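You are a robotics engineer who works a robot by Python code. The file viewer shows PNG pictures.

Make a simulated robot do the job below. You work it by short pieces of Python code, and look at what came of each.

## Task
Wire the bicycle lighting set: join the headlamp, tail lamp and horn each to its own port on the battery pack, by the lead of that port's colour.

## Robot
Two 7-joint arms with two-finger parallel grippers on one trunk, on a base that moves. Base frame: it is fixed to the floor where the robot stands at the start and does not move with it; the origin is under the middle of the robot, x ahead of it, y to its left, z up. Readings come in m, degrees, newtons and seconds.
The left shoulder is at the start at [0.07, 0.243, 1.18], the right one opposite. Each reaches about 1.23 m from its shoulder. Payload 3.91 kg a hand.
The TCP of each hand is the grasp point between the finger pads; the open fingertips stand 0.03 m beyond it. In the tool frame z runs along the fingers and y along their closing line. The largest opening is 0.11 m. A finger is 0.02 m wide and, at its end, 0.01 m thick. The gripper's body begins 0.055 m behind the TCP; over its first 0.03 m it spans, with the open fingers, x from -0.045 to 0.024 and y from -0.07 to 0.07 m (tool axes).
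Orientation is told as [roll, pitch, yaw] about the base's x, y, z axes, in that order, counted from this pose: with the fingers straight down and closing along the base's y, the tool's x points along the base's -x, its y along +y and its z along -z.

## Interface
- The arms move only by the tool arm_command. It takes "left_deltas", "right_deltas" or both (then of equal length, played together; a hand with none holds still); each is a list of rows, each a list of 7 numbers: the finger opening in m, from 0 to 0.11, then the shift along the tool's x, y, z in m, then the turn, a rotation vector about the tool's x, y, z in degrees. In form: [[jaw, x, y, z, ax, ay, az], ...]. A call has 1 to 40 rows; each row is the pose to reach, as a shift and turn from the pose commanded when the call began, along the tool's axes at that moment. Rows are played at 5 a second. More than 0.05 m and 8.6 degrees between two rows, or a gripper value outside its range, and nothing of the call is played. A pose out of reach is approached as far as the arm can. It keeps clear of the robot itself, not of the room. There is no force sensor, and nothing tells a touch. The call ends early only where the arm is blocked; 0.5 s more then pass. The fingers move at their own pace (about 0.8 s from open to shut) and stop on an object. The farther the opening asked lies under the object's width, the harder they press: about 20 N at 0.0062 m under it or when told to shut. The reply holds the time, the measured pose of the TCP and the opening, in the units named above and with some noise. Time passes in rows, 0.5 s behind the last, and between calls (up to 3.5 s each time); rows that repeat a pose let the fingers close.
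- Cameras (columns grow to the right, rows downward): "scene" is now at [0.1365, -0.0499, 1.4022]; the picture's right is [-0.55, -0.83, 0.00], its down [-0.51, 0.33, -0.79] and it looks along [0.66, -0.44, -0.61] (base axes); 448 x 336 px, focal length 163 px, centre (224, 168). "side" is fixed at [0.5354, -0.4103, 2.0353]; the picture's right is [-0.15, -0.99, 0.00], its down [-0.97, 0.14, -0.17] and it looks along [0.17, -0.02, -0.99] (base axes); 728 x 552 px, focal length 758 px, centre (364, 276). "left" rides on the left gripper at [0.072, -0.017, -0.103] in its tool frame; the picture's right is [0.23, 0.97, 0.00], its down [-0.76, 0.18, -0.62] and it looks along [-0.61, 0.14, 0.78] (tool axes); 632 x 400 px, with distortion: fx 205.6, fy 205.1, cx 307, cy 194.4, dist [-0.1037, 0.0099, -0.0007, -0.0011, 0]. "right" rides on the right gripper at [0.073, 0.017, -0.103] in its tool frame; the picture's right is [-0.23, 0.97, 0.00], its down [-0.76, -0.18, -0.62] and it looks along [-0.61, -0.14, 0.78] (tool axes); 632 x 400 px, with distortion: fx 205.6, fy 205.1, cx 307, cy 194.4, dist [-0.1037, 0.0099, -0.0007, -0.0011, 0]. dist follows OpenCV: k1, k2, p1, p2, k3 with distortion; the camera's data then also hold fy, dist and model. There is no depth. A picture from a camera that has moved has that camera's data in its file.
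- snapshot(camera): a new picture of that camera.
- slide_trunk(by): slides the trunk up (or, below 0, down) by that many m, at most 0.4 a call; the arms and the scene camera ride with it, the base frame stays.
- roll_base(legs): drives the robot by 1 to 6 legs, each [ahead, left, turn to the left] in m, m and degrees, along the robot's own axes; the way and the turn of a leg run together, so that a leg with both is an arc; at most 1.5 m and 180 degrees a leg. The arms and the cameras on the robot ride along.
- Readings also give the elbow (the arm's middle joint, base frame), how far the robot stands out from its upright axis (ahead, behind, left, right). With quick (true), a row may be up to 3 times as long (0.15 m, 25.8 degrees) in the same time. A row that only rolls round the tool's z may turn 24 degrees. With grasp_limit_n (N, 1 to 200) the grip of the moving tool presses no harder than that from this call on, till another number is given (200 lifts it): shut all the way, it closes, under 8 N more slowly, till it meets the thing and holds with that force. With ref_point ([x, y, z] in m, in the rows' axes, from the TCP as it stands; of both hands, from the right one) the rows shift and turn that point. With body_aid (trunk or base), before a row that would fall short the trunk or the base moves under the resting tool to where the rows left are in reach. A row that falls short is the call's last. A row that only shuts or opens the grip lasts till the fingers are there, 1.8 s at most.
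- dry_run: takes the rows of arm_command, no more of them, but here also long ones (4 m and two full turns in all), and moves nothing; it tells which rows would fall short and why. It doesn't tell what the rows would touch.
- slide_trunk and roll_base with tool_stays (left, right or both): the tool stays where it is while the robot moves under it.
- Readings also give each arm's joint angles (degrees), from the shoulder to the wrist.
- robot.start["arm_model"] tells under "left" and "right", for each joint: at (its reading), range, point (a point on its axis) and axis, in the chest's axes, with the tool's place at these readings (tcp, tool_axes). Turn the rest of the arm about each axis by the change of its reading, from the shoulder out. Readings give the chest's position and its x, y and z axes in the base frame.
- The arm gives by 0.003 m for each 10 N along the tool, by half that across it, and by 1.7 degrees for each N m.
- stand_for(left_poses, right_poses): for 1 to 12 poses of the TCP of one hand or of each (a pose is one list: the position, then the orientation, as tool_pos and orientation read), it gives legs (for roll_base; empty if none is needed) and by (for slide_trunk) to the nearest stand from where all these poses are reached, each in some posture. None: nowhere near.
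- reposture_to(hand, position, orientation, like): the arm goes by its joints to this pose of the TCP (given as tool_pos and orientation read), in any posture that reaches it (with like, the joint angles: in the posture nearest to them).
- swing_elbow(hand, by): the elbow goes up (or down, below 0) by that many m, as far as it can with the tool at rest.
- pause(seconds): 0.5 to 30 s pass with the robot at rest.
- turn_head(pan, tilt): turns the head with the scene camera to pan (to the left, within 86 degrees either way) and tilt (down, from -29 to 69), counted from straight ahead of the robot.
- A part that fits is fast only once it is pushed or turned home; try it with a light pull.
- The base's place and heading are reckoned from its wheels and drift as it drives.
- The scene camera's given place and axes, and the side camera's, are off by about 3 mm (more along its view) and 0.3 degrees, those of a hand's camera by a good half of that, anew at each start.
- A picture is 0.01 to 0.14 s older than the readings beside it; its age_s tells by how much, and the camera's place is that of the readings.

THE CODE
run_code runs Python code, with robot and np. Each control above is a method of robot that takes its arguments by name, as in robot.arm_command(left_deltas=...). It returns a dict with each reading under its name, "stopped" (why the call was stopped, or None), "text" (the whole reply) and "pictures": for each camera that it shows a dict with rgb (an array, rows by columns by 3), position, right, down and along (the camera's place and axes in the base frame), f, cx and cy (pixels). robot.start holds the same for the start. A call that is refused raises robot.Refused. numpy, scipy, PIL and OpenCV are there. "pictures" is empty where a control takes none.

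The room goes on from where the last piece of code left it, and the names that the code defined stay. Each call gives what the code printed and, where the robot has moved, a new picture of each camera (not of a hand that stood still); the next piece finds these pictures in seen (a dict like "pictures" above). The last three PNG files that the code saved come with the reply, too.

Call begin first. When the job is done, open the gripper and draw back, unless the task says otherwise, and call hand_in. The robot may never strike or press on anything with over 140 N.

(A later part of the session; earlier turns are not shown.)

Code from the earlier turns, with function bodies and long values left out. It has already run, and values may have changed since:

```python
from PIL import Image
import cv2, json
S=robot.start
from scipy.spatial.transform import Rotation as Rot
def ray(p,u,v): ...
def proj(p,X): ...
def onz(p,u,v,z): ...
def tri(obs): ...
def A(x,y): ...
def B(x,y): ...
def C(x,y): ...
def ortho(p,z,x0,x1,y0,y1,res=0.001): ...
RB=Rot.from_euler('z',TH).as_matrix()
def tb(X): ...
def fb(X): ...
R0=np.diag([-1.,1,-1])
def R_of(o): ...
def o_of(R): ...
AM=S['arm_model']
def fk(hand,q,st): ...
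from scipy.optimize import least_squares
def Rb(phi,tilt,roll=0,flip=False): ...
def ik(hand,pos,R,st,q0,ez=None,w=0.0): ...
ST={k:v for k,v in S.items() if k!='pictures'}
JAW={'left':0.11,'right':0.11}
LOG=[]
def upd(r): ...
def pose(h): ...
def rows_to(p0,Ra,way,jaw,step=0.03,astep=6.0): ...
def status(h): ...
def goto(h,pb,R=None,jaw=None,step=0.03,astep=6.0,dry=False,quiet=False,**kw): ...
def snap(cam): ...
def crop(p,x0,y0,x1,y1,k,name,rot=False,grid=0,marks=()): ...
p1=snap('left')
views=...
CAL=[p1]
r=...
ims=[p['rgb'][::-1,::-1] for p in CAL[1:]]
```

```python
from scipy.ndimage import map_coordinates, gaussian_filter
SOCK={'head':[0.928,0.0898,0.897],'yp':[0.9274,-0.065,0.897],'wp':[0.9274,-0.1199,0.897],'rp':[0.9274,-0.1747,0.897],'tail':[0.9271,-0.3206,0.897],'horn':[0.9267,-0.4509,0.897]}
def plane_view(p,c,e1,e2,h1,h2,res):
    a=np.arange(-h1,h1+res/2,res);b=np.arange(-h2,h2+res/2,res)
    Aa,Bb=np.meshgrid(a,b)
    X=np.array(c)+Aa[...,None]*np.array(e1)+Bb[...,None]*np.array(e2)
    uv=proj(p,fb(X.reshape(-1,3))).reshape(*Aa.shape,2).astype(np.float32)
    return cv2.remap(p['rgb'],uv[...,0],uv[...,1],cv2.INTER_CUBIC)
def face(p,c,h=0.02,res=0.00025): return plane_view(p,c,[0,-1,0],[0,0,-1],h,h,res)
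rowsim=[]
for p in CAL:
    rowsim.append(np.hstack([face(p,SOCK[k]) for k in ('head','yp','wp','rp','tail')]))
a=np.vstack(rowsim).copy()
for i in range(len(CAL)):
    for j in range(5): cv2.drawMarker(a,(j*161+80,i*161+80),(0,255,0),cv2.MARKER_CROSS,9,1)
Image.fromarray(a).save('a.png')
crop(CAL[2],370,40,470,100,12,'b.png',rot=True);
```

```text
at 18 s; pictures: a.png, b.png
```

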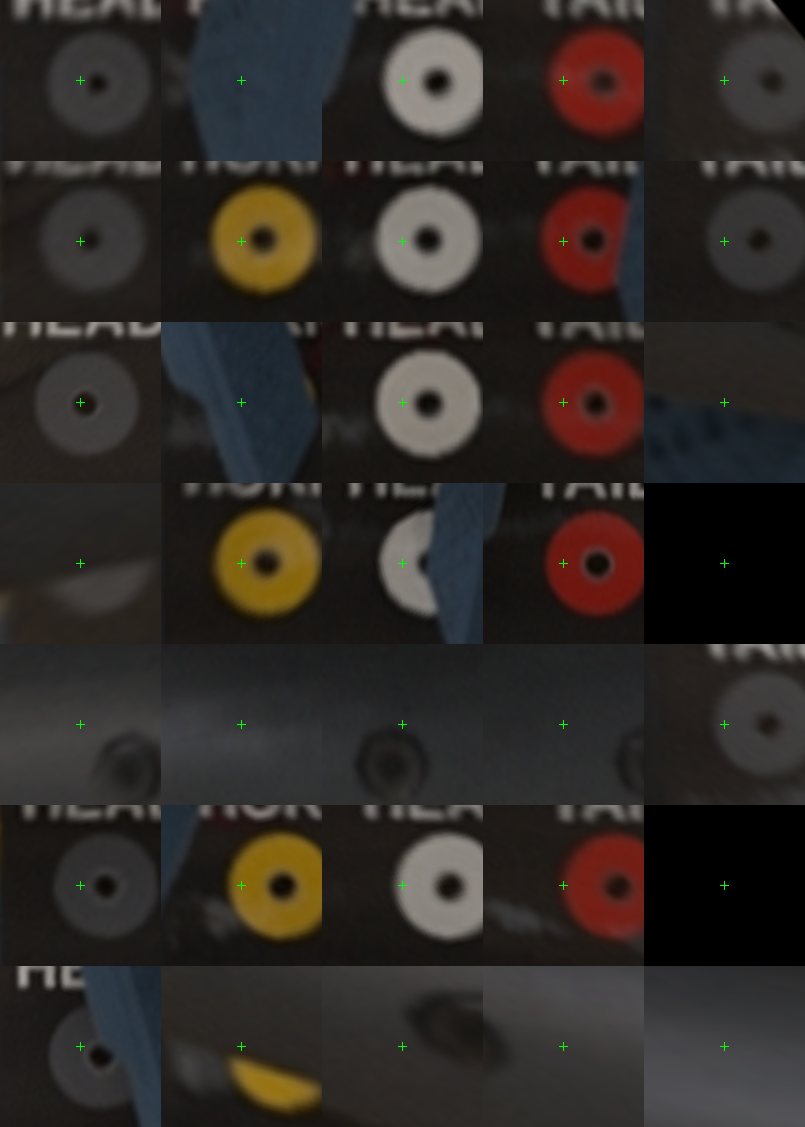

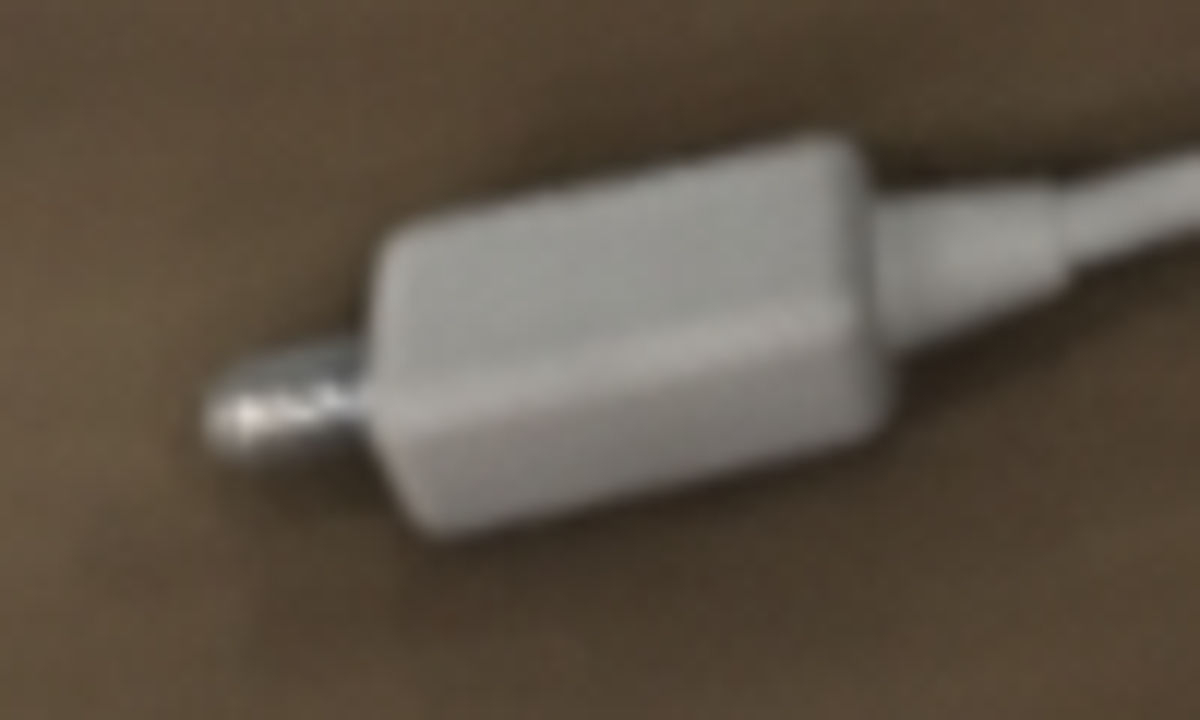

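```python
def ringfit(p,c,h=0.03,res=0.00025,r=0.013,search=0.013):
    im=face(p,c,h,res).astype(float).max(2)
    g=gaussian_filter(im,1.5);gy,gx=np.gradient(g)
    n=im.shape[0];m=(n-1)/2;ang=np.linspace(0,2*np.pi,72,endpoint=False);ca,sa=np.cos(ang),np.sin(ang)
    R=r/res;best=None
    def sc(x,y):
        xs=x+R*ca;ys=y+R*sa
        d=-(map_coordinates(gx,[ys,xs],order=1)*ca+map_coordinates(gy,[ys,xs],order=1)*sa)
        return np.sum(np.sign(d)*np.sqrt(np.abs(d)))
    s=int(search/res)
    best=max((sc(m+i,m+j),m+i,m+j) for i in range(-s,s+1,3) for j in range(-s,s+1,3))
    x,y=best[1:]
    for it in range(3):
        rr=np.arange(R-8,R+8,0.25);xs=x+rr[None]*ca[:,None];ys=y+rr[None]*sa[:,None]
        d=-(map_coordinates(gx,[ys,xs],order=1)*ca[:,None]+map_coordinates(gy,[ys,xs],order=1)*sa[:,None])
        w=np.clip(d-0.5*d.max(1,keepdims=True),0,None)+1e-9
        re=(w*rr).sum(1)/w.sum(1);ok=d.max(1)>0.5*np.median(d.max(1))
        ex,ey=(x+re*ca)[ok],(y+re*sa)[ok]
        s_=least_squares(lambda t:np.hypot(ex-t[0],ey-t[1])-t[2],[x,y,R],loss='cauchy',f_scale=0.7)
        x,y,Rr=s_.x
    X=np.array(c)+np.array([0,-(x-m)*res,-(y-m)*res])
    return X,proj(p,fb(X)),Rr*res,np.median(np.abs(s_.fun))*res
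vis={0:['head','wp','rp','tail'],1:['head','yp','wp','rp','tail'],2:['head','wp','rp'],3:['yp','rp'],4:['tail'],5:['head','yp','wp','rp'],6:['head']}
OBS=[]
for i,ks in vis.items():
    for k in ks:
        X,uv,rr,e=ringfit(CAL[i],np.array(SOCK[k])+[0,-0.006,0]);print(i,k,X,uv.round(1),round(rr,4),round(e,5))
        OBS.append((CAL[i],k,uv))
def camcorr(p,t):
    q=dict(p);M=np.array([p['right'],p['down'],p['along']]).T
    U,_,Vt=np.linalg.svd(M);M=U@Vt
    M2=M@Rot.from_rotvec(t[3:6]).as_matrix()
    q['position']=np.array(p['position'])+M@t[:3];q['right'],q['down'],q['along']=M2.T
    return q
def bundle(OBS,init,cams=('left',)):
    ks=sorted({o[1] for o in OBS});nc=len(cams)
    def f(x):
        r=[]
        for p,k,uv in OBS:
            j=cams.index(p['cam']);i=ks.index(k)
            r+=list((proj(camcorr(p,x[6*j:6*j+6]),fb(x[6*nc+3*i:6*nc+3*i+3]))-uv)/0.3)
        for j in range(nc): r+=list(x[6*j:6*j+3]/0.002)+list(x[6*j+3:6*j+6]/np.radians(0.2))
        return np.array(r)
    x0=np.r_[np.zeros(6*nc),np.concatenate([init[k] for k in ks])]
    s=least_squares(f,x0,x_scale=0.001,loss='soft_l1')
    cov=np.sqrt(np.diag(np.linalg.inv(s.jac.T@s.jac)))
    for j,c in enumerate(cams): print(c,'dt mm',s.x[6*j:6*j+3]*1e3,'+-',cov[6*j:6*j+3]*1e3,'rot deg',np.degrees(s.x[6*j+3:6*j+6]))
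    for i,k in enumerate(ks): print(k,s.x[6*nc+3*i:6*nc+3*i+3],'+-',cov[6*nc+3*i:6*nc+3*i+3]*1e3)
    res=(s.fun[:2*len(OBS)]*0.3).reshape(-1,2);print('rms px',np.sqrt((res**2).mean()))
    return {c:s.x[6*j:6*j+6] for j,c in enumerate(cams)},{k:s.x[6*nc+3*i:6*nc+3*i+3] for i,k in enumerate(ks)},res
HE,PT,res=bundle(OBS,SOCK);print(res.round(2).tolist())
```

```text
0 head [0.928  0.0851 0.8963] [339.2 176.8] 0.0128 7e-05
0 wp [ 0.9274 -0.1284  0.8967] [161.3 142.3] 0.013 5e-05
0 rp [ 0.9274 -0.1844  0.8967] [116.4 134.2] 0.0129 8e-05
0 tail [ 0.9271 -0.3321  0.8972] [ 12.6 116.7] 0.0129 0.00013
1 head [0.928  0.0867 0.8976] [451.7 205.8] 0.0128 0.0001
1 yp [ 0.9274 -0.0707  0.8977] [334.7 181.8] 0.0129 4e-05
1 wp [ 0.9274 -0.1264  0.8976] [283.7 171.7] 0.0129 6e-05
1 rp [ 0.9274 -0.1821  0.8975] [229.9 161.3] 0.0128 6e-05
1 tail [ 0.9271 -0.3291  0.8975] [ 92.8 136.2] 0.0127 7e-05
2 head [0.928  0.0882 0.8967] [578.3 173.9] 0.0128 7e-05
2 wp [ 0.9274 -0.1264  0.8968] [325.9 190.1] 0.013 7e-05
2 rp [ 0.9274 -0.1826  0.8968] [273.9 193.5] 0.0129 7e-05
3 yp [ 0.9274 -0.0716  0.8973] [276.9 183.6] 0.0129 4e-05
3 rp [ 0.9274 -0.1832  0.897 ] [156.3 118.7] 0.0128 3e-05
4 tail [ 0.9271 -0.3312  0.8972] [ 42.5 198.7] 0.0128 0.00011
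5 head [0.928  0.0833 0.897 ] [300.5 188.9] 0.0129 8e-05
5 yp [ 0.9274 -0.0751  0.8969] [136.4 159. ] 0.013 4e-05
5 wp [ 0.9274 -0.1314  0.8968] [ 83.7 149.6] 0.013 6e-05
5 rp [ 0.9274 -0.1878  0.8968] [ 36.9 141.3] 0.0129 0.0001
6 head [0.928  0.0845 0.8947] [412.9 186.2] 0.013 7e-05
left dt mm [0.771  2.1076 1.7182] +- [0.6781 1.3835 0.9143] rot deg [ 0.1752  0.1002 -0.0974]
head [0.9257 0.0844 0.8995] +- [0.8095 0.6456 1.8787]
rp [ 0.926  -0.18    0.8997] +- [0.8317 0.6227 1.6355]
tail [ 0.9245 -0.322   0.9012] +- [1.7    1.7746 1.5971]
wp [ 0.9254 -0.1248  0.9   ] +- [0.6943 0.6877 1.6027]
yp [ 0.9258 -0.0704  0.8998] +- [0.4253 0.6859 1.6336]
rms px 0.393350463945557
[[-0.73, 0.02], [-0.72, -0.15], [-0.56, -0.18], [0.07, -0.25], [0.23, -0.36], [-0.23, -0.43], [0.15, -0.36], [-0.34, -0.54], [0.19, -0.09], [-0.01, -0.08], [0.01, 0.31], [-0.24, 0.27], [0.12, 0.23], [0.32, 0.29], [-0.41, 0.24], [0.01, -0.17], [0.01, 0.07], [0.22, 0.12], [0.54, 0.07], [0.24, 1.59]]
at 18 s; pictures: none, as the robot has not moved
```

```python
for i in range(6):
    p=snap('left');pp,R=pose('left')
    M=np.array([p['right'],p['down'],p['along']]).T
    print(ST['t'],pp,ST['left_orientation'],p['position'],p['along'],p['right'],R.T@(p['position']-pp), ringfit(p,PT['head'])[1].round(2))
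```

```text
17.9 [ 0.824  -0.2099  0.9261] [0.1, -19.9, -61.3] [ 0.7595 -0.1294  0.9975] [ 0.5273 -0.6659 -0.5277] [ 0.75    0.6566 -0.0793] [ 0.0712 -0.0177 -0.1017] [412.94 186.22]
17.9 [ 0.824  -0.2099  0.9261] [0.1, -19.9, -61.3] [ 0.7595 -0.1294  0.9975] [ 0.5273 -0.6659 -0.5277] [ 0.75    0.6566 -0.0793] [ 0.0712 -0.0177 -0.1017] [412.86 186.24]
17.9 [ 0.824  -0.2099  0.9261] [0.1, -19.9, -61.3] [ 0.7595 -0.1294  0.9975] [ 0.5273 -0.6659 -0.5277] [ 0.75    0.6566 -0.0793] [ 0.0712 -0.0177 -0.1017] [412.87 186.28]
17.9 [ 0.824  -0.2099  0.9261] [0.1, -19.9, -61.3] [ 0.7595 -0.1294  0.9975] [ 0.5273 -0.6659 -0.5277] [ 0.75    0.6566 -0.0793] [ 0.0712 -0.0177 -0.1017] [412.86 186.28]
17.9 [ 0.824  -0.2099  0.9261] [0.1, -19.9, -61.3] [ 0.7595 -0.1294  0.9975] [ 0.5273 -0.6659 -0.5277] [ 0.75    0.6566 -0.0793] [ 0.0712 -0.0177 -0.1017] [412.77 186.27]
17.9 [ 0.824  -0.2099  0.9261] [0.1, -19.9, -61.3] [ 0.7595 -0.1294  0.9975] [ 0.5273 -0.6659 -0.5277] [ 0.75    0.6566 -0.0793] [ 0.0712 -0.0177 -0.1017] [412.86 186.24]
at 18 s; pictures: none, as the robot has not moved
```

```python
for i in range(6):
    robot.pause(seconds=0.5)
    p=snap('left');pp,R=pose('left')
    print(ST['t'],pp,ST['left_orientation'],p['position'],p['along'],p['right'],R.T@(p['position']-pp), ringfit(p,PT['head'])[1].round(2))
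for p in CAL:
    pp=np.array(p['st']['left_tool_pos']);R=R_of(p['st']['left_orientation']);print(R.T@(p['position']-pp),R.T@p['along'],R.T@p['right'])
```

```text
17.9 [ 0.824  -0.2099  0.9261] [0.1, -19.9, -61.3] [ 0.7595 -0.1293  0.9975] [ 0.5274 -0.6658 -0.5277] [ 0.7499  0.6568 -0.0793] [ 0.0713 -0.0177 -0.1018] [412.82 186.31]
17.9 [ 0.824  -0.2099  0.9261] [0.1, -19.9, -61.3] [ 0.7595 -0.1293  0.9975] [ 0.5275 -0.6658 -0.5277] [ 0.7498  0.6569 -0.0793] [ 0.0713 -0.0177 -0.1018] [412.79 186.32]
17.9 [ 0.824  -0.2099  0.9261] [0.1, -19.9, -61.3] [ 0.7595 -0.1293  0.9975] [ 0.5275 -0.6658 -0.5277] [ 0.7498  0.6569 -0.0793] [ 0.0713 -0.0177 -0.1018] [412.88 186.25]
17.9 [ 0.824  -0.2099  0.9261] [0.1, -19.9, -61.3] [ 0.7595 -0.1293  0.9975] [ 0.5275 -0.6658 -0.5277] [ 0.7499  0.6568 -0.0793] [ 0.0713 -0.0177 -0.1018] [412.86 186.24]
17.9 [ 0.824  -0.2099  0.9261] [0.1, -19.9, -61.3] [ 0.7595 -0.1293  0.9975] [ 0.5275 -0.6658 -0.5277] [ 0.7498  0.6568 -0.0793] [ 0.0713 -0.0177 -0.1018] [412.83 186.26]
17.9 [ 0.824  -0.2099  0.9261] [0.1, -19.9, -61.3] [ 0.7595 -0.1293  0.9975] [ 0.5275 -0.6658 -0.5277] [ 0.7498  0.6569 -0.0793] [ 0.0713 -0.0177 -0.1018] [412.86 186.23]
[ 0.0716 -0.0161 -0.1015] [-0.6057  0.1423  0.7828] [ 0.2287  0.9735 -0.    ]
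[ 0.0702 -0.0179 -0.1024] [-0.6077  0.1423  0.7813] [ 0.2278  0.9737 -0.0001]
[ 0.0716 -0.0171 -0.1018] [-0.606   0.1452  0.7821] [ 0.2311  0.9729 -0.0016]
[ 0.0721 -0.018  -0.1035] [-0.6072  0.1402  0.782 ] [0.2275 0.9739 0.0021]
[ 0.0717 -0.0186 -0.1008] [-0.6063  0.1431  0.7823] [0.23   0.9732 0.0002]
[ 0.0727 -0.018  -0.102 ] [-0.6064  0.142   0.7824] [ 0.2267  0.9739 -0.001 ]
[ 0.0712 -0.0177 -0.1017] [-0.6077  0.1414  0.7814] [0.2299 0.9732 0.0028]
at 21 s; pictures: scene, side
```

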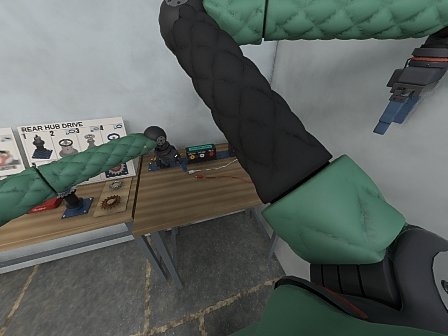

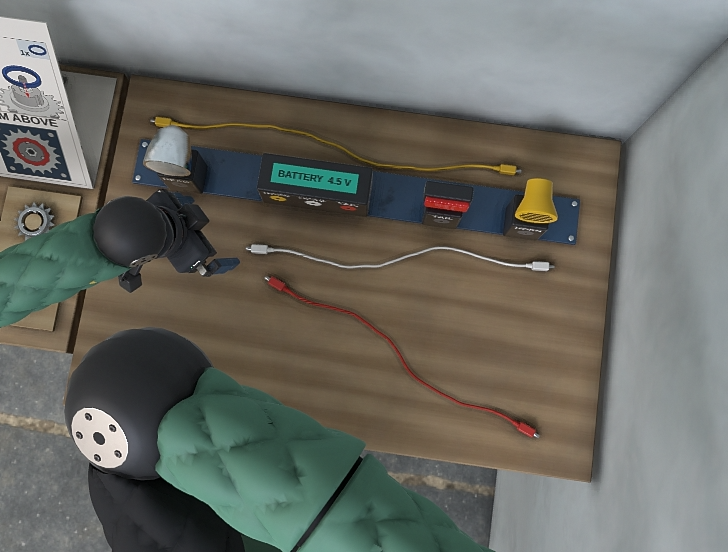

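```python
from scipy.spatial import ConvexHull
OBS2=[o for o in OBS if o[0] is not CAL[6]]
HE,PT,res=bundle(OBS2,SOCK);print(res.round(2).tolist())
def cc(p): return camcorr(p,HE[p['cam']]) if p['cam'] in HE else p
tiles=[]
for i in (0,1,2,3,4,5):
    u,v=proj(cc(CAL[i]),fb([0.852,-0.047,0.857])).round().astype(int)
    tiles.append(crop(CAL[i],u-36,v-30,u+36,v+30,6,None,grid=10))
Image.fromarray(np.vstack([np.hstack(tiles[:3]),np.hstack(tiles[3:])])).save('a.png')
```

```text
left dt mm [0.9718 1.6157 2.705 ] +- [0.6345 1.2066 0.9359] rot deg [ 0.2017 -0.0841 -0.0853]
head [0.9275 0.0843 0.8981] +- [1.1777 0.6454 1.8005]
rp [ 0.9255 -0.18    0.8994] +- [0.6892 0.5307 1.4443]
tail [ 0.9232 -0.3211  0.9014] +- [1.6687 1.7832 1.517 ]
wp [ 0.9256 -0.1253  0.8993] +- [0.6227 0.6107 1.4717]
yp [ 0.926  -0.0708  0.8991] +- [0.4012 0.6044 1.5021]
rms px 0.2865936683684272
[[-0.64, 0.18], [-0.73, -0.17], [-0.55, -0.16], [0.06, -0.21], [0.09, -0.34], [-0.06, -0.45], [0.08, -0.47], [-0.2, -0.56], [0.16, -0.09], [0.02, 0.08], [0.09, 0.37], [-0.1, 0.4], [0.03, 0.13], [0.23, 0.11], [-0.29, 0.24], [0.17, -0.04], [-0.01, 0.12], [0.19, 0.12], [0.35, 0.14]]
at 21 s; pictures: a.png
```

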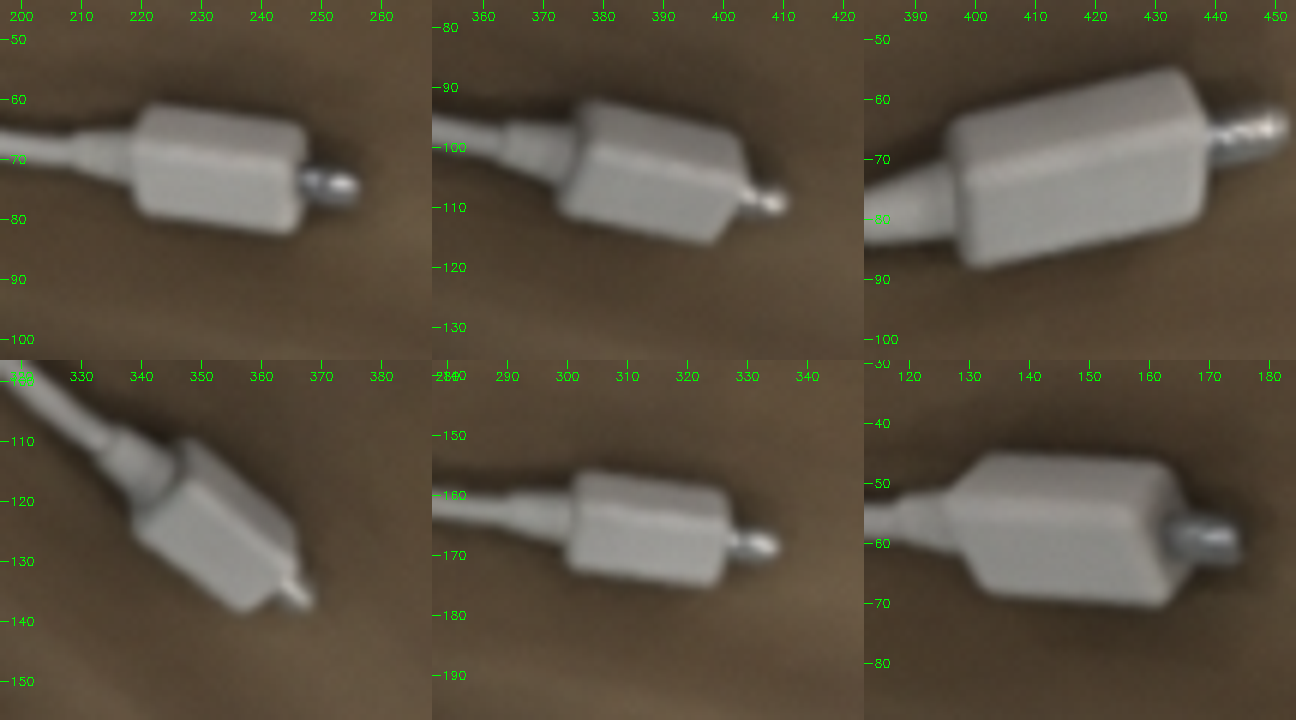

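```python
def softmask(rgb,col):
    a=rgb.astype(float);r,g,b=a[...,0],a[...,1],a[...,2]
    if col=='white': return b
    if col=='red': return (r-1.15*g)
    if col=='yellow': return (r+g)/2-1.5*b
def sph(n=60):
    i=np.arange(n)+.5;ph=np.arccos(1-2*i/n);th=np.pi*(1+5**.5)*i
    return np.stack([np.cos(th)*np.sin(ph),np.sin(th)*np.sin(ph),np.cos(ph)],1)
SP=sph(150)
def boxpts(L,W,H,rc=0.0015):
    return SP*rc+np.sign(SP)*np.array([L/2-rc,W/2-rc,H/2-rc])
def ringpts(x,r,n=16):
    a=np.linspace(0,2*np.pi,n,endpoint=False);return np.stack([np.full(n,x),r*np.cos(a),r*np.sin(a)],1)
PL=dict(L=0.025,W=0.013,H=0.013,pin=0.009,pr=0.0028)
def plug_parts(d=None):
    d=d or PL;L=d['L']
    return [boxpts(L,d['W'],d['H']),np.vstack([ringpts(-L/2,0.0045),ringpts(-L/2-0.011,0.003)]),
            np.vstack([ringpts(L/2,d['pr']),ringpts(L/2+d['pin']-0.0015,d['pr']),ringpts(L/2+d['pin'],d['pr']*.5)])]
def Rplug(a): return Rot.from_euler('ZYX',a,degrees=True).as_matrix()   # yaw,pitch(+ = nose down),roll in bench axes
def hull(p,pts,c,R):
    uv=proj(p,fb(pts@R.T+c));h=ConvexHull(uv);return uv[h.vertices],h.equations
def sdist(eq,q): return (q@eq[:,:2].T+eq[:,2]).max(1)
def edges(p,c,R,col,rng=3.0,d=None,excl=None,minrel=0.35):
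    parts=plug_parts(d);V,eq=hull(p,parts[0],c,R);others=[hull(p,x,c,R)[1] for x in parts[1:]]
    m=gaussian_filter(softmask(p['rgb'],col),0.4)
    out=[];st=[]
    for i in range(len(V)):
        a,b=V[i],V[(i+1)%len(V)];l=np.linalg.norm(b-a)
        if l<2.5: continue
        t=(b-a)/l;n=np.array([t[1],-t[0]])
        if n@(a-V.mean(0))<0:n=-n
        for s in np.arange(0.7,l-0.5,1.0):
            q=a+t*s
            if min(sdist(e,q[None])[0] for e in others)<1.2: continue
            if excl is not None and excl(q): continue
            ss=np.arange(-rng,rng+.01,0.1);pr=map_coordinates(m,[q[1]+ss*n[1],q[0]+ss*n[0]],order=3,prefilter=True) if False else map_coordinates(m,[q[1]+ss*n[1],q[0]+ss*n[0]],order=1)
            g=gaussian_filter(-np.gradient(pr,0.1),5);j=g.argmax()
            if 0<j<len(ss)-1: out.append(q+ss[j]*n);st.append(g[j])
    out=np.array(out);st=np.array(st)
    return out[st>minrel*np.percentile(st,75)] if len(st) else np.zeros((0,2))
def drawplug(p,c,R,k=6,hw=36,hh=30,E=None,extra=()):
    u,v=proj(p,fb(c)).round().astype(int);x0=int(np.clip(u-hw,0,p['rgb'].shape[1]-2*hw));y0=int(np.clip(v-hh,0,p['rgb'].shape[0]-2*hh))
    a=crop(p,x0,y0,x0+2*hw,y0+2*hh,k,None).copy()
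    T=lambda q:(((np.asarray(q)-[x0,y0]+.5)*k-.5)*16).round().astype(np.int32)
    for pts in plug_parts():
        cv2.polylines(a,[T(hull(p,pts,c,R)[0])],True,(0,255,0),1,cv2.LINE_AA,4)
    for ex in extra: cv2.polylines(a,[T(proj(p,fb(ex)))],True,(0,255,255),1,cv2.LINE_AA,4)
    if E is not None:
        for q in E: cv2.circle(a,tuple(map(int,T(q))),16,(255,0,255),-1,cv2.LINE_AA,4)
    return a[::-1,::-1] if p.get('cam') in('left','right') else a
def tile(ts,n,name):
    ts=list(ts)
    while len(ts)%n: ts.append(np.zeros_like(ts[0]))
    Image.fromarray(np.vstack([np.hstack(ts[i:i+n]) for i in range(0,len(ts),n)])).save(name)
ps=[cc(CAL[i]) for i in range(6)]
x=np.array([0.8515,-0.047,0.857,95,0,0,0.025,0.013,0.013])
for it,rng in enumerate((5,3,2,1.5)):
    d=dict(PL,L=x[6],W=x[7],H=x[8])
    Es=[edges(p,x[:3],Rplug(x[3:6]),'white',rng,d) for p in ps]
    def f(y):
        r=[]
        for j,(p,E) in enumerate(zip(ps,Es)):
            r+=list(sdist(hull(p,boxpts(*y[6:9]),y[:3],Rplug(y[3:6]))[1],E+y[9+2*j:11+2*j])/0.3)
        return np.r_[r,y[9:]/0.2,y[4:6]/2]
    s=least_squares(f,np.r_[x,np.zeros(12)],x_scale=np.r_[[.001]*3,[2]*3,[.001]*3,[1]*12],loss='soft_l1');x=s.x[:9]
    print(x,s.x[9:].round(2),np.sqrt(np.mean(s.fun**2))*.3)
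PL.update(L=x[6],W=x[7],H=x[8])
tile([drawplug(p,x[:3],Rplug(x[3:6]),E=E) for p,E in zip(ps,Es)],3,'a.png')
WL=x[:6].copy()
```

```text
[ 0.851  -0.0481  0.8558 93.7804  1.1564  0.1675  0.0251  0.0124  0.0125] [-0.95 -0.03 -0.01 -0.94 -0.02 -0.22  0.2   0.24 -0.22  0.5   0.18  0.43] 0.3019749796774321
[ 0.851  -0.0481  0.8558 93.9485  1.0332  1.0482  0.0252  0.0124  0.0125] [-1.02 -0.03 -0.01 -0.96  0.   -0.21  0.15  0.19 -0.2   0.5   0.15  0.44] 0.2160574591987893
[ 0.851  -0.0482  0.8558 94.0551  0.8396  1.0576  0.0253  0.0124  0.0125] [-1.05 -0.03 -0.   -0.99 -0.01 -0.2   0.15  0.2  -0.18  0.52  0.16  0.44] 0.1831680485176483
[ 0.851  -0.0482  0.8558 94.1576  0.6956  0.8666  0.0253  0.0124  0.0126] [-1.26 -0.05  0.   -0.99 -0.03 -0.21  0.17  0.24 -0.26  0.52  0.18  0.46] 0.19585607760436277
at 21 s; pictures: a.png
```

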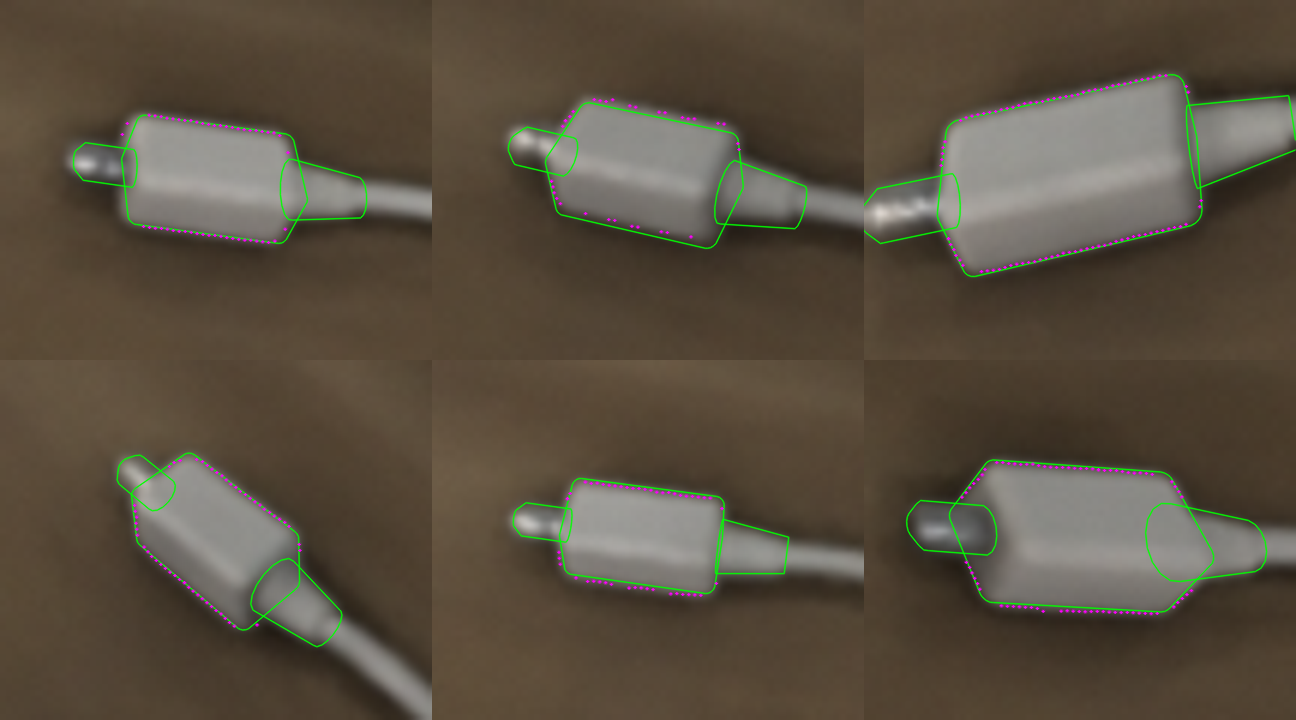

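```python
def ik3(hand,pos,R,st,q0,q3):
    rg=np.array(AM[hand]['range'])
    def f(q):
        pts,Rt=fk(hand,q,st)
        return [*(pts[-1]-pos)*100,*Rot.from_matrix(Rt@R.T).as_rotvec()*30,(q[2]-q3)*0.003,*((q-np.array(q0))*1e-5)]
    s=least_squares(f,np.clip(q0,rg[:,0]+1,rg[:,1]-1),bounds=(rg[:,0],rg[:,1]))
    return s.x,fk(hand,s.x,st)[0],np.linalg.norm(s.fun[:6])
st2=dict(ST);st2['chest position']=np.array(ST['chest position'])+[0,0,0.28]
for hand,q0,q3s in (('right',[30,10,0,80,0,70,0],(20,0,-30)),('right',[30,10,0,80,0,-70,0],(20,0,-30)),('left',[30,10,-40,80,0,-70,0],(-45,))):
  for n,p,R in [('head',[.90,.09,.92],Rb(0,30)),('obs',[.85,-.1,.94],Rb(45,20)),('wp',[.90,-.12,.92],Rb(0,30)),('horn',[.90,-.45,.92],Rb(0,30)),('wL',[.85,-.055,.88],Rb(95,30)),('wR',[.886,-.475,.88],Rb(-82,30)),('rR',[.635,-.48,.88],Rb(-108,30)),('cord',[1.04,-.1,.88],Rb(90,0))]:
    for q3 in q3s:
        q,pts,e=ik3(hand,fb(p),R,st2,q0,q3)
        print(hand,n,q.round(0),'elbow',tb(pts[3]).round(2),'err %.2f'%e)
```

```text
right head [ 25. -23.  18.  83. -30. -71.   3.] elbow [0.31 0.05 1.02] err 0.00
right head [ 22.  -9.   0.  83. -18. -77.  17.] elbow [ 0.34 -0.06  0.99] err 0.00
right head [ 29.  14. -30.  83.   5. -80.  44.] elbow [ 0.44 -0.24  1.02] err 0.00
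right obs [ 20.  -6.  20.  95.   2. -98. -47.] elbow [ 0.33 -0.11  0.97] err 0.00
right obs [ 16.  13.  -0.  95.  23. -93. -25.] elbow [ 0.35 -0.28  0.97] err 0.00
right obs [ 24.  39. -30.  95.  45. -77.  -2.] elbow [ 0.42 -0.47  1.08] err 0.00
right wp [ 19.  -8.  20.  92. -12. -77.  -5.] elbow [ 0.32 -0.09  0.97] err 0.00
right wp [ 16.  10.   0.  92.   2. -79.  16.] elbow [ 0.34 -0.25  0.97] err 0.00
right wp [ 23.  35. -30.  92.  20. -74.  44.] elbow [ 0.42 -0.44  1.06] err 0.00
right horn [ 10.  24.  20.  87.  21. -75.  -4.] elbow [ 0.32 -0.41  0.99] err 0.00
right horn [  6.  43.  -0.  87.  35. -65.  16.] elbow [ 0.31 -0.55  1.08] err 0.00
right horn [ 14.  63. -30.  87.  46. -50.  35.] elbow [ 0.36 -0.64  1.22] err 0.00
right wL [  23.   -3.   20.   81. -160.  104.   89.] elbow [ 0.36 -0.13  0.98] err 0.00
right wL [  20.   13.   -0.   81. -138.   95.  104.] elbow [ 0.38 -0.27  0.98] err 0.00
right wL [  26.   33.  -30.   81. -113.   76.  117.] elbow [ 0.44 -0.42  1.07] err 0.00
right wR [  19.   17.   20.   76.  159.   92. -108.] elbow [ 0.38 -0.32  0.99] err 0.00
right wR [  18.   20.   16.   76.  164.   93. -104.] elbow [ 0.38 -0.35  1.  ] err 0.00
right wR [  18.   20.   16.   76.  164.   93. -104.] elbow [ 0.38 -0.35  1.  ] err 0.00
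right rR [ -4.  14.  24. 104. 164. 111. -85.] elbow [ 0.18 -0.36  0.94] err 0.00
right rR [ -4.  14.  24. 104. 164. 111. -85.] elbow [ 0.18 -0.36  0.94] err 0.00
right rR [ -4.  14.  24. 104. 164. 111. -85.] elbow [ 0.18 -0.36  0.94] err 0.00
right cord [  46.   13.  -10.   43. -164.   88.  104.] elbow [ 0.55 -0.21  1.12] err 0.00
right cord [  46.   13.  -10.   43. -164.   88.  104.] elbow [ 0.55 -0.21  1.12] err 0.00
right cord [  48.   20.  -30.   43. -145.   85.  111.] elbow [ 0.57 -0.26  1.15] err 0.00
right head [ 25. -23.  18.  83. -30. -71.   3.] elbow [0.31 0.05 1.02] err 0.00
right head [ 22.  -9.  -0.  83. -18. -77.  17.] elbow [ 0.34 -0.06  0.99] err 0.00
right head [ 29.  14. -30.  83.   5. -80.  44.] elbow [ 0.44 -0.24  1.02] err 0.00
right obs [ 20.  -6.  20.  95.   2. -98. -47.] elbow [ 0.33 -0.11  0.97] err 0.00
right obs [ 16.  13.  -0.  95.  23. -93. -25.] elbow [ 0.35 -0.28  0.97] err 0.00
right obs [ 24.  39. -30.  95.  45. -77.  -2.] elbow [ 0.42 -0.47  1.08] err 0.00
right wp [ 19.  -8.  20.  92. -12. -77.  -5.] elbow [ 0.32 -0.09  0.97] err 0.00
right wp [ 16.  10.   0.  92.   2. -79.  16.] elbow [ 0.34 -0.25  0.97] err 0.00
right wp [ 23.  35. -30.  92.  20. -74.  44.] elbow [ 0.42 -0.44  1.06] err 0.00
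right horn [ 10.  24.  20.  87.  21. -75.  -4.] elbow [ 0.32 -0.41  0.99] err 0.00
right horn [  6.  43.   0.  87.  35. -65.  16.] elbow [ 0.31 -0.55  1.08] err 0.00
right horn [ 14.  63. -30.  87.  46. -50.  35.] elbow [ 0.36 -0.64  1.22] err 0.00
right wL [  23.   -3.   20.   81.   20. -104.  -91.] elbow [ 0.36 -0.13  0.98] err 0.00
right wL [ 20.  13.  -0.  81.  42. -95. -76.] elbow [ 0.38 -0.27  0.98] err 0.00
right wL [ 26.  33. -30.  81.  67. -76. -63.] elbow [ 0.44 -0.42  1.07] err 0.00
right wR [ 19.  17.  20.  76. -21. -91.  72.] elbow [ 0.38 -0.32  0.99] err 0.00
right wR [ 17.  32.   0.  76.   0. -94.  89.] elbow [ 0.38 -0.44  1.04] err 0.00
right wR [ 23.  50. -30.  76.  26. -90. 108.] elbow [ 0.41 -0.55  1.14] err 0.00
right rR [  -6.   19.   20.  104.  -10. -112.  101.] elbow [ 0.17 -0.4   0.96] err 0.00
right rR [ -11.   44.    0.  104.   21. -110.  130.] elbow [ 0.21 -0.59  1.08] err 0.00
right rR [ -0.  67. -30. 104.  44. -96. 152.] elbow [ 0.3  -0.68  1.24] err 0.00
right cord [ 47.   2.  20.  43. -13. -88. -88.] elbow [ 0.54 -0.12  1.12] err 0.00
right cord [ 45.   9.  -0.  43.   6. -89. -80.] elbow [ 0.55 -0.18  1.12] err 0.00
right cord [ 48.  20. -30.  43.  35. -85. -69.] elbow [ 0.57 -0.26  1.15] err 0.00
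left head [ 38.  -3. -45.  67.  10. -70.  28.] elbow [0.35 0.3  1.06] err 0.00
left obs [ 39. -23. -45.  53.  -6. -91.  77.] elbow [0.38 0.12 1.1 ] err 0.00
left wp [ 38. -21. -45.  52.  -3. -68.  34.] elbow [0.37 0.13 1.09] err 0.00
left horn [ 55. -23. -90.  52.  28. -55.  69.] elbow [0.45 0.13 1.19] err 16.45
left wL [ 59. -23. -90.  29.  44. -93. 138.] elbow [0.47 0.13 1.22] err 1.14
left wR [ 55. -23. -90.  45.  73. -40. -34.] elbow [0.45 0.13 1.19] err 16.22
left rR [ 46. -23. -90.  57.  69. -56. -48.] elbow [0.4  0.12 1.13] err 6.55
left cord [ 65. -23. -90.  19.  72. -61. 118.] elbow [0.49 0.14 1.27] err 11.34
at 21 s; pictures: none, as the robot has not moved
```

```python
r=goto('left',[0.78,0.06,1.10],Rb(-20,10))
r=goto('left',[0.70,0.30,1.17],Rb(-20,10))
r=goto('right',[0.58,-0.38,1.27],Rb(10,0),dry=True)
r=goto('right',[0.58,-0.38,1.27],Rb(10,0))
r=upd(robot.slide_trunk(by=0.28));print(r['text'])
```

```text
left bench [0.7822 0.0616 1.1003] rpy_b [ -0.3 -10.2 -20.1] jaw 0.1102 q [92.8, 14.2, -81.6, 93.2, -93.9, 91.0, -137.7] elbow [0.48 0.5  1.22]
left bench [0.6984 0.2994 1.1719] rpy_b [  0.1 -10.2 -20.3] jaw 0.1102 q [94.5, 38.3, -76.4, 106.7, -87.9, 95.9, -147.9] elbow [0.34 0.67 1.24]
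every row is in reach
right bench [ 0.5783 -0.3813  1.2676] rpy_b [-0.1  0.  10. ] jaw 0.1099 q [103.7, -22.6, 67.5, 126.5, 63.2, 103.9, 76.7] elbow [0.56 0.1  1.33]
t: 33.2
left_tool_pos: [0.7563, 0.0922, 1.4505]
left_orientation: [0.1, -10.3, -36.5]
left_gripper_width: 0.1102
left_joint angles: [94.3, 38.3, -76.2, 107.1, -88.0, 95.9, -147.5]
left_elbow: [0.5154, 0.551, 1.5124]
right_tool_pos: [0.4474, -0.5277, 1.5481]
right_orientation: [-0.1, 0.0, -6.4]
right_gripper_width: 0.1099
right_joint angles: [103.7, -22.5, 67.4, 126.6, 63.0, 103.9, 76.5]
right_elbow: [0.5675, -0.066, 1.6083]
trunk travel left (down, up): [-0.916, 0.024]
robot x, y, heading: [-0.0004, 0.0004, -0.3]
stands out: [0.807, 0.27, 0.638, 0.599]
chest position: [0.0153, 0.002, 1.4709]
chest axes: [[0.9999, 0.0, -0.0102], [0.0, 1.0, -0.0013], [0.0102, 0.0013, 0.9999]]
head pan, tilt: [-33.5, 37.2]
at 33 s; pictures: scene, right, left, side
```

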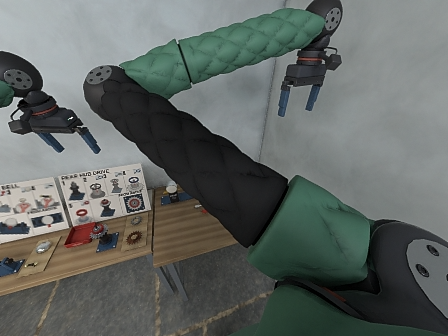

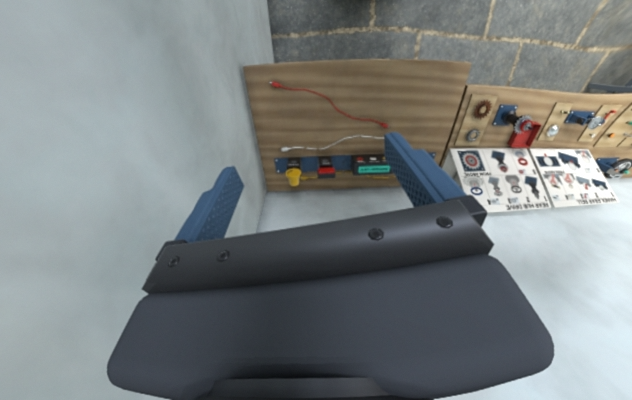

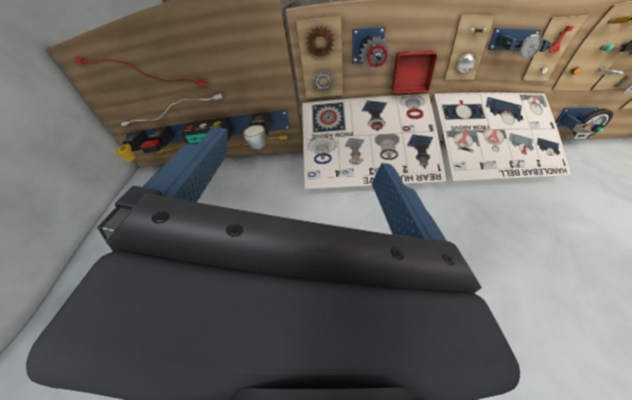

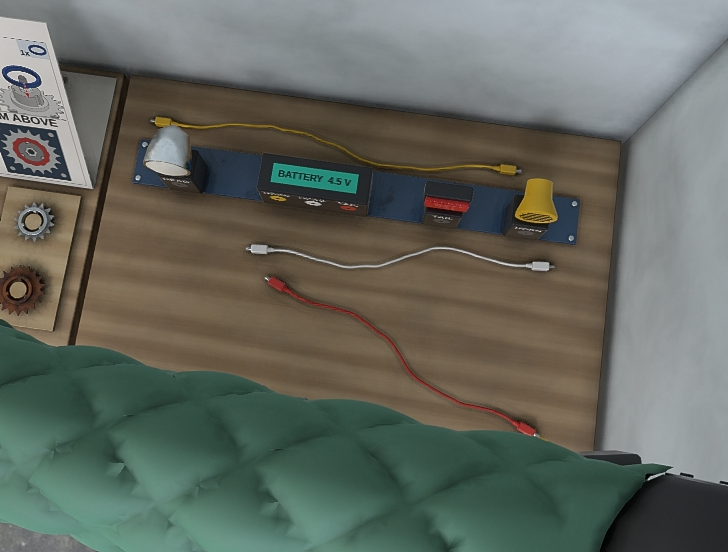

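```python
r=goto('right',[0.70,-0.28,1.30],Rb(10,10))
q0=np.array(ST['right_joint angles'])
tgt=fb([0.72,-0.2,1.2]);Rt=Rb(0,30)
q1,pts,e=ik3('right',tgt,Rt,ST,[30,10,0,80,0,-70,0],20);print(q1.round(0),e)
for s in np.linspace(0,1,11):
    pts,R=fk('right',q0+(q1-q0)*s,ST);print(round(s,1),'elbow',tb(pts[3]).round(2),'wrist',tb(pts[5]).round(2),'tcp',tb(pts[7]).round(2))
```

```text
right bench [ 0.6347 -0.3373  1.4324] rpy_b [-0.1 -4.5 10. ] jaw 0.1099 q [81.5, -23.0, 61.2, 129.5, 85.1, 115.4, 82.1] elbow [0.57 0.11 1.41]
[  13.   22.    6.  131.   16. -115.   22.] 0.0006284362144009024
0.0 elbow [0.57 0.11 1.41] wrist [ 0.61 -0.34  1.63] tcp [ 0.62 -0.34  1.44]
0.1 elbow [0.59 0.07 1.35] wrist [ 0.61 -0.35  1.62] tcp [ 0.59 -0.44  1.45]
0.2 elbow [0.59 0.03 1.29] wrist [ 0.61 -0.35  1.61] tcp [ 0.55 -0.51  1.52]
0.3 elbow [ 0.58 -0.01  1.23] wrist [ 0.61 -0.35  1.6 ] tcp [ 0.54 -0.52  1.62]
0.4 elbow [ 0.57 -0.06  1.18] wrist [ 0.61 -0.33  1.59] tcp [ 0.57 -0.48  1.7 ]
0.5 elbow [ 0.54 -0.11  1.13] wrist [ 0.62 -0.32  1.57] tcp [ 0.64 -0.4   1.74]
0.6 elbow [ 0.51 -0.16  1.08] wrist [ 0.63 -0.3   1.55] tcp [ 0.72 -0.3   1.72]
0.7 elbow [ 0.47 -0.21  1.04] wrist [ 0.63 -0.27  1.51] tcp [ 0.78 -0.22  1.62]
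0.8 elbow [ 0.43 -0.26  1.02] wrist [ 0.64 -0.25  1.47] tcp [ 0.81 -0.17  1.48]
0.9 elbow [ 0.38 -0.31  1.  ] wrist [ 0.64 -0.22  1.42] tcp [ 0.79 -0.17  1.33]
1.0 elbow [ 0.34 -0.36  0.99] wrist [ 0.63 -0.2   1.36] tcp [ 0.72 -0.2   1.2 ]
at 35 s; pictures: scene, right, side
```

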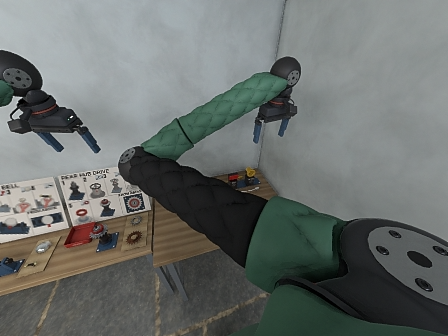

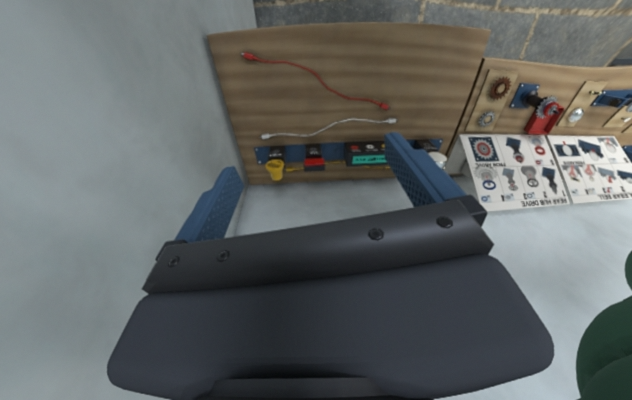

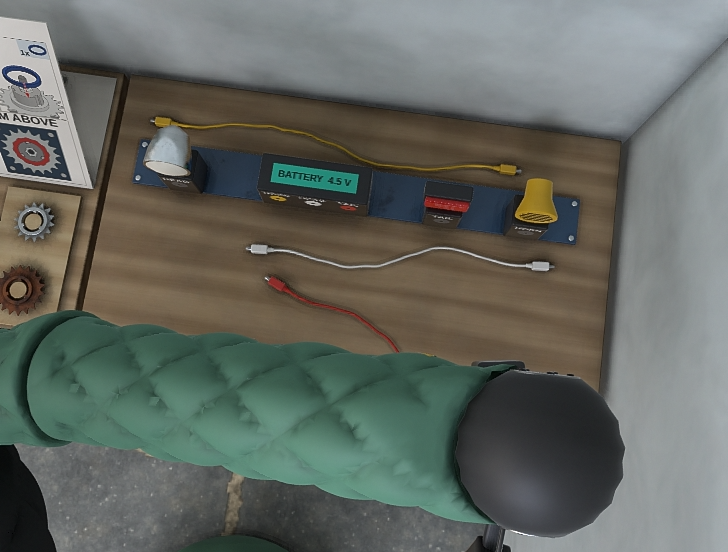

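```python
stages=[[58,-20,42,115,110,85,80],[36,-12,25,108,110,45,60],[26,-8,20,105,80,10,45],[24,-6,20,105,30,-30,25],[22,-5,20,103,0,-80,0]]
qa=np.array(ST['right_joint angles'])
for qb in stages:
    qb=np.array(qb,float)
    for s in (0.33,0.67,1):
        pts,R=fk('right',qa+(qb-qa)*s,ST);print('elbow',tb(pts[3]).round(2),'wrist',tb(pts[5]).round(2),'tcp',tb(pts[7]).round(2),o_of(R).round(0))
    qa=qb;print()
print(tb(ST['left_tool_pos']))
```

```text
elbow [0.57 0.1  1.35] wrist [ 0.66 -0.31  1.62] tcp [ 0.69 -0.36  1.43] [-18.  -3.   3.]
elbow [0.55 0.09 1.28] wrist [ 0.71 -0.27  1.59] tcp [ 0.76 -0.37  1.43] [-34.   1.  13.]
elbow [0.53 0.07 1.22] wrist [ 0.76 -0.23  1.55] tcp [ 0.83 -0.34  1.42] [-47.   6.  23.]

elbow [0.5  0.05 1.16] wrist [ 0.78 -0.2   1.5 ] tcp [ 0.86 -0.35  1.42] [-62.  22.  26.]
elbow [0.47 0.01 1.11] wrist [ 0.79 -0.18  1.44] tcp [ 0.9  -0.33  1.41] [-77.  40.  26.]
elbow [ 0.44 -0.02  1.06] wrist [ 0.8  -0.15  1.38] tcp [ 0.93 -0.29  1.39] [-97.  56.  20.]

elbow [ 0.42 -0.04  1.04] wrist [ 0.8  -0.14  1.34] tcp [ 0.93 -0.27  1.4 ] [-137.   66.  -15.]
elbow [ 0.4  -0.06  1.02] wrist [ 0.8  -0.14  1.31] tcp [ 0.94 -0.24  1.39] [172.  62. -62.]
elbow [ 0.38 -0.07  1.  ] wrist [ 0.8  -0.14  1.27] tcp [ 0.94 -0.2   1.37] [144.  47. -83.]

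elbow [ 0.37 -0.08  1.  ] wrist [ 0.79 -0.14  1.26] tcp [ 0.95 -0.16  1.37] [128.  22. -96.]
elbow [ 0.37 -0.09  1.  ] wrist [ 0.79 -0.15  1.26] tcp [ 0.96 -0.13  1.34] [ 117.   -3. -101.]
elbow [ 0.37 -0.1   0.99] wrist [ 0.79 -0.16  1.25] tcp [ 0.97 -0.12  1.29] [ 104.  -27. -100.]

elbow [ 0.36 -0.1   0.99] wrist [ 0.79 -0.16  1.24] tcp [ 0.97 -0.1   1.22] [ 81. -44. -84.]
elbow [ 0.36 -0.11  0.99] wrist [ 0.79 -0.16  1.23] tcp [ 0.96 -0.11  1.14] [ 46. -50. -54.]
elbow [ 0.35 -0.11  0.98] wrist [ 0.79 -0.16  1.21] tcp [ 0.92 -0.14  1.08] [ 16. -41. -27.]

[0.699  0.3017 1.451 ]
at 35 s; pictures: none, as the robot has not moved
```

```python
stages=[[58,-20,42,120,110,85,80],[34,-12,25,115,110,45,60],[24,-8,20,112,80,10,45],[22,-6,20,112,30,-30,25],[20,-5,20,108,0,-80,0]]
for qb in stages:
    pts,R=fk('right',qb,ST)
    try:
        r=upd(robot.reposture_to(hand='right',position=[float(a) for a in pts[-1]+[0.012,0,-0.007]],orientation=[float(a) for a in o_of(R)],like=qb))
    except robot.Refused as e:
        print('refused',e);break
    status('right')
    if r.get('stopped') or np.abs(np.array(ST['right_joint angles'])-qb).max()>30: break
```

```text
refused it found no way there; nothing moved
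at 35 s; pictures: scene, side
```

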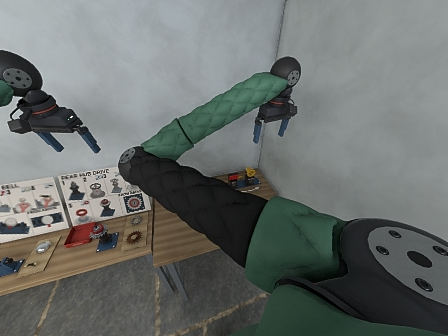

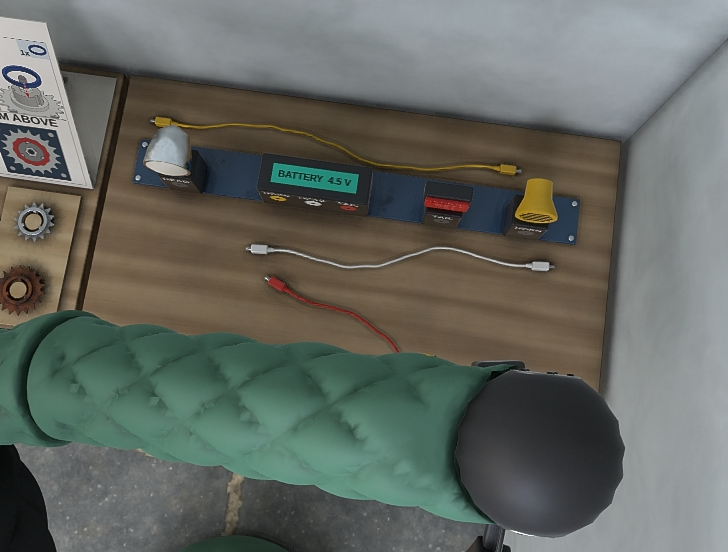

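```python
pts,R=fk('right',[76,-19,57,126,90,100,82],ST)
print(tb(pts[-1]),o_of(R))
r=goto('right',tb(pts[-1]+[0.012,0,-0.007]),R);print(r['text'])
def repost(h,qb):
    pts,R=fk(h,qb,ST)
    try:
        r=upd(robot.reposture_to(hand=h,position=[float(a) for a in pts[-1]+[0.012,0,-0.007]],orientation=[float(a) for a in o_of(R)],like=[float(a) for a in qb]))
    except robot.Refused as e:
        print('refused',e);return False
    status(h)
    return not(r.get('stopped') or np.abs(np.array(ST[h+'_joint angles'])-qb).max()>30)
for qb in stages:
    if not repost('right',qb):break
```

```text
[ 0.657  -0.4158  1.4452] [-21.323   -2.1052  -4.2399]
right bench [ 0.6687 -0.4122  1.4391] rpy_b [-21.5  -2.2  12. ] jaw 0.1099 q [75.1, -18.7, 55.9, 126.3, 90.8, 101.1, 82.4] elbow [0.58 0.07 1.36]
t: 36.6
left_tool_pos: [0.7557, 0.0904, 1.4504]
left_orientation: [0.1, -10.3, -36.5]
left_gripper_width: 0.1102
left_joint angles: [94.7, 38.4, -76.5, 107.2, -87.7, 95.8, -147.5]
left_elbow: [0.5132, 0.5463, 1.5155]
right_tool_pos: [0.5251, -0.5842, 1.4391]
right_orientation: [-21.5, -2.2, -4.4]
right_gripper_width: 0.1099
right_joint angles: [75.1, -18.7, 55.9, 126.3, 90.8, 101.1, 82.4]
right_elbow: [0.5814, -0.095, 1.3564]
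right joints allow a turn about the tool's z of: [80.0, -250.0]
trunk travel left (down, up): [-0.916, 0.024]
robot x, y, heading: [-0.0004, 0.0004, -0.3]
stands out: [0.806, 0.27, 0.638, 0.657]
chest position: [0.0164, 0.0008, 1.4687]
chest axes: [[0.9999, 0.0001, -0.0105], [-0.0001, 1.0, -0.0007], [0.0105, 0.0007, 0.9999]]
head pan, tilt: [-33.5, 37.2]
refused it found no way there; nothing moved
at 37 s; pictures: scene, right, side
```

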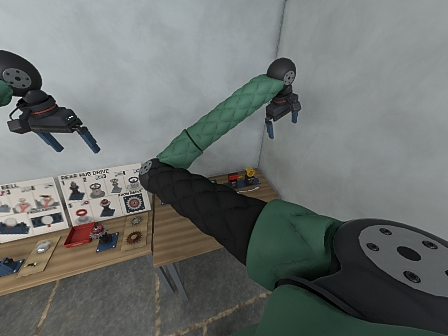

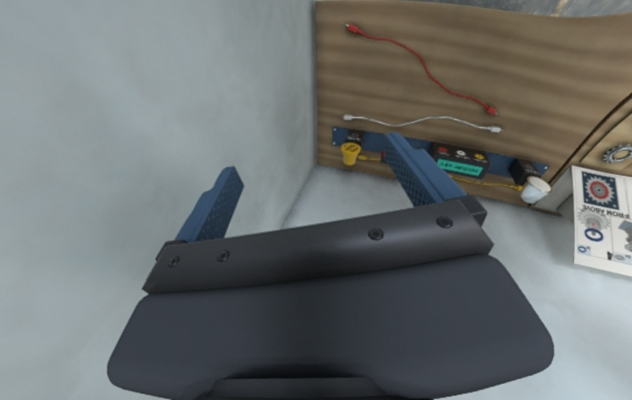

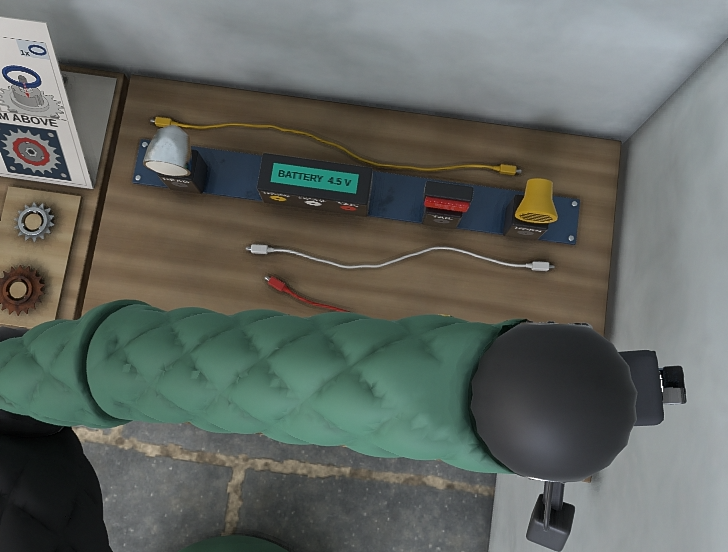

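```python
def jpath(h,qb,n=12):
    qa=np.array(ST[h+'_joint angles']);p0,Ra=pose(h);off=p0-fk(h,qa,ST)[0][-1]
    way=[]
    for s in np.linspace(0,1,n+1)[1:]:
        pts,R=fk(h,qa+(np.array(qb)-qa)*s,ST);way.append((pts[-1]+off,R))
    rows=rows_to(p0,Ra,way,JAW[h],0.04,8)
    r=upd(robot.arm_command(**{h+'_deltas':rows[:40]}));status(h);return r
r=jpath('right',[56,-14,40,120,110,85,80])
r=jpath('right',[34,-9,25,115,110,45,60])
```

```text
right bench [ 0.7936 -0.4105  1.4439] rpy_b [-53.2   6.   31.8] jaw 0.1099 q [54.7, -12.5, 38.5, 120.3, 111.7, 86.8, 80.9] elbow [0.54 0.   1.19]
right bench [ 0.882  -0.3342  1.4251] rpy_b [-105.7   52.7   25.5] jaw 0.1099 q [30.4, 0.2, 17.5, 115.0, 112.5, 54.9, 65.7] elbow [ 0.43 -0.14  1.02]
at 43 s; pictures: scene, right, side
```

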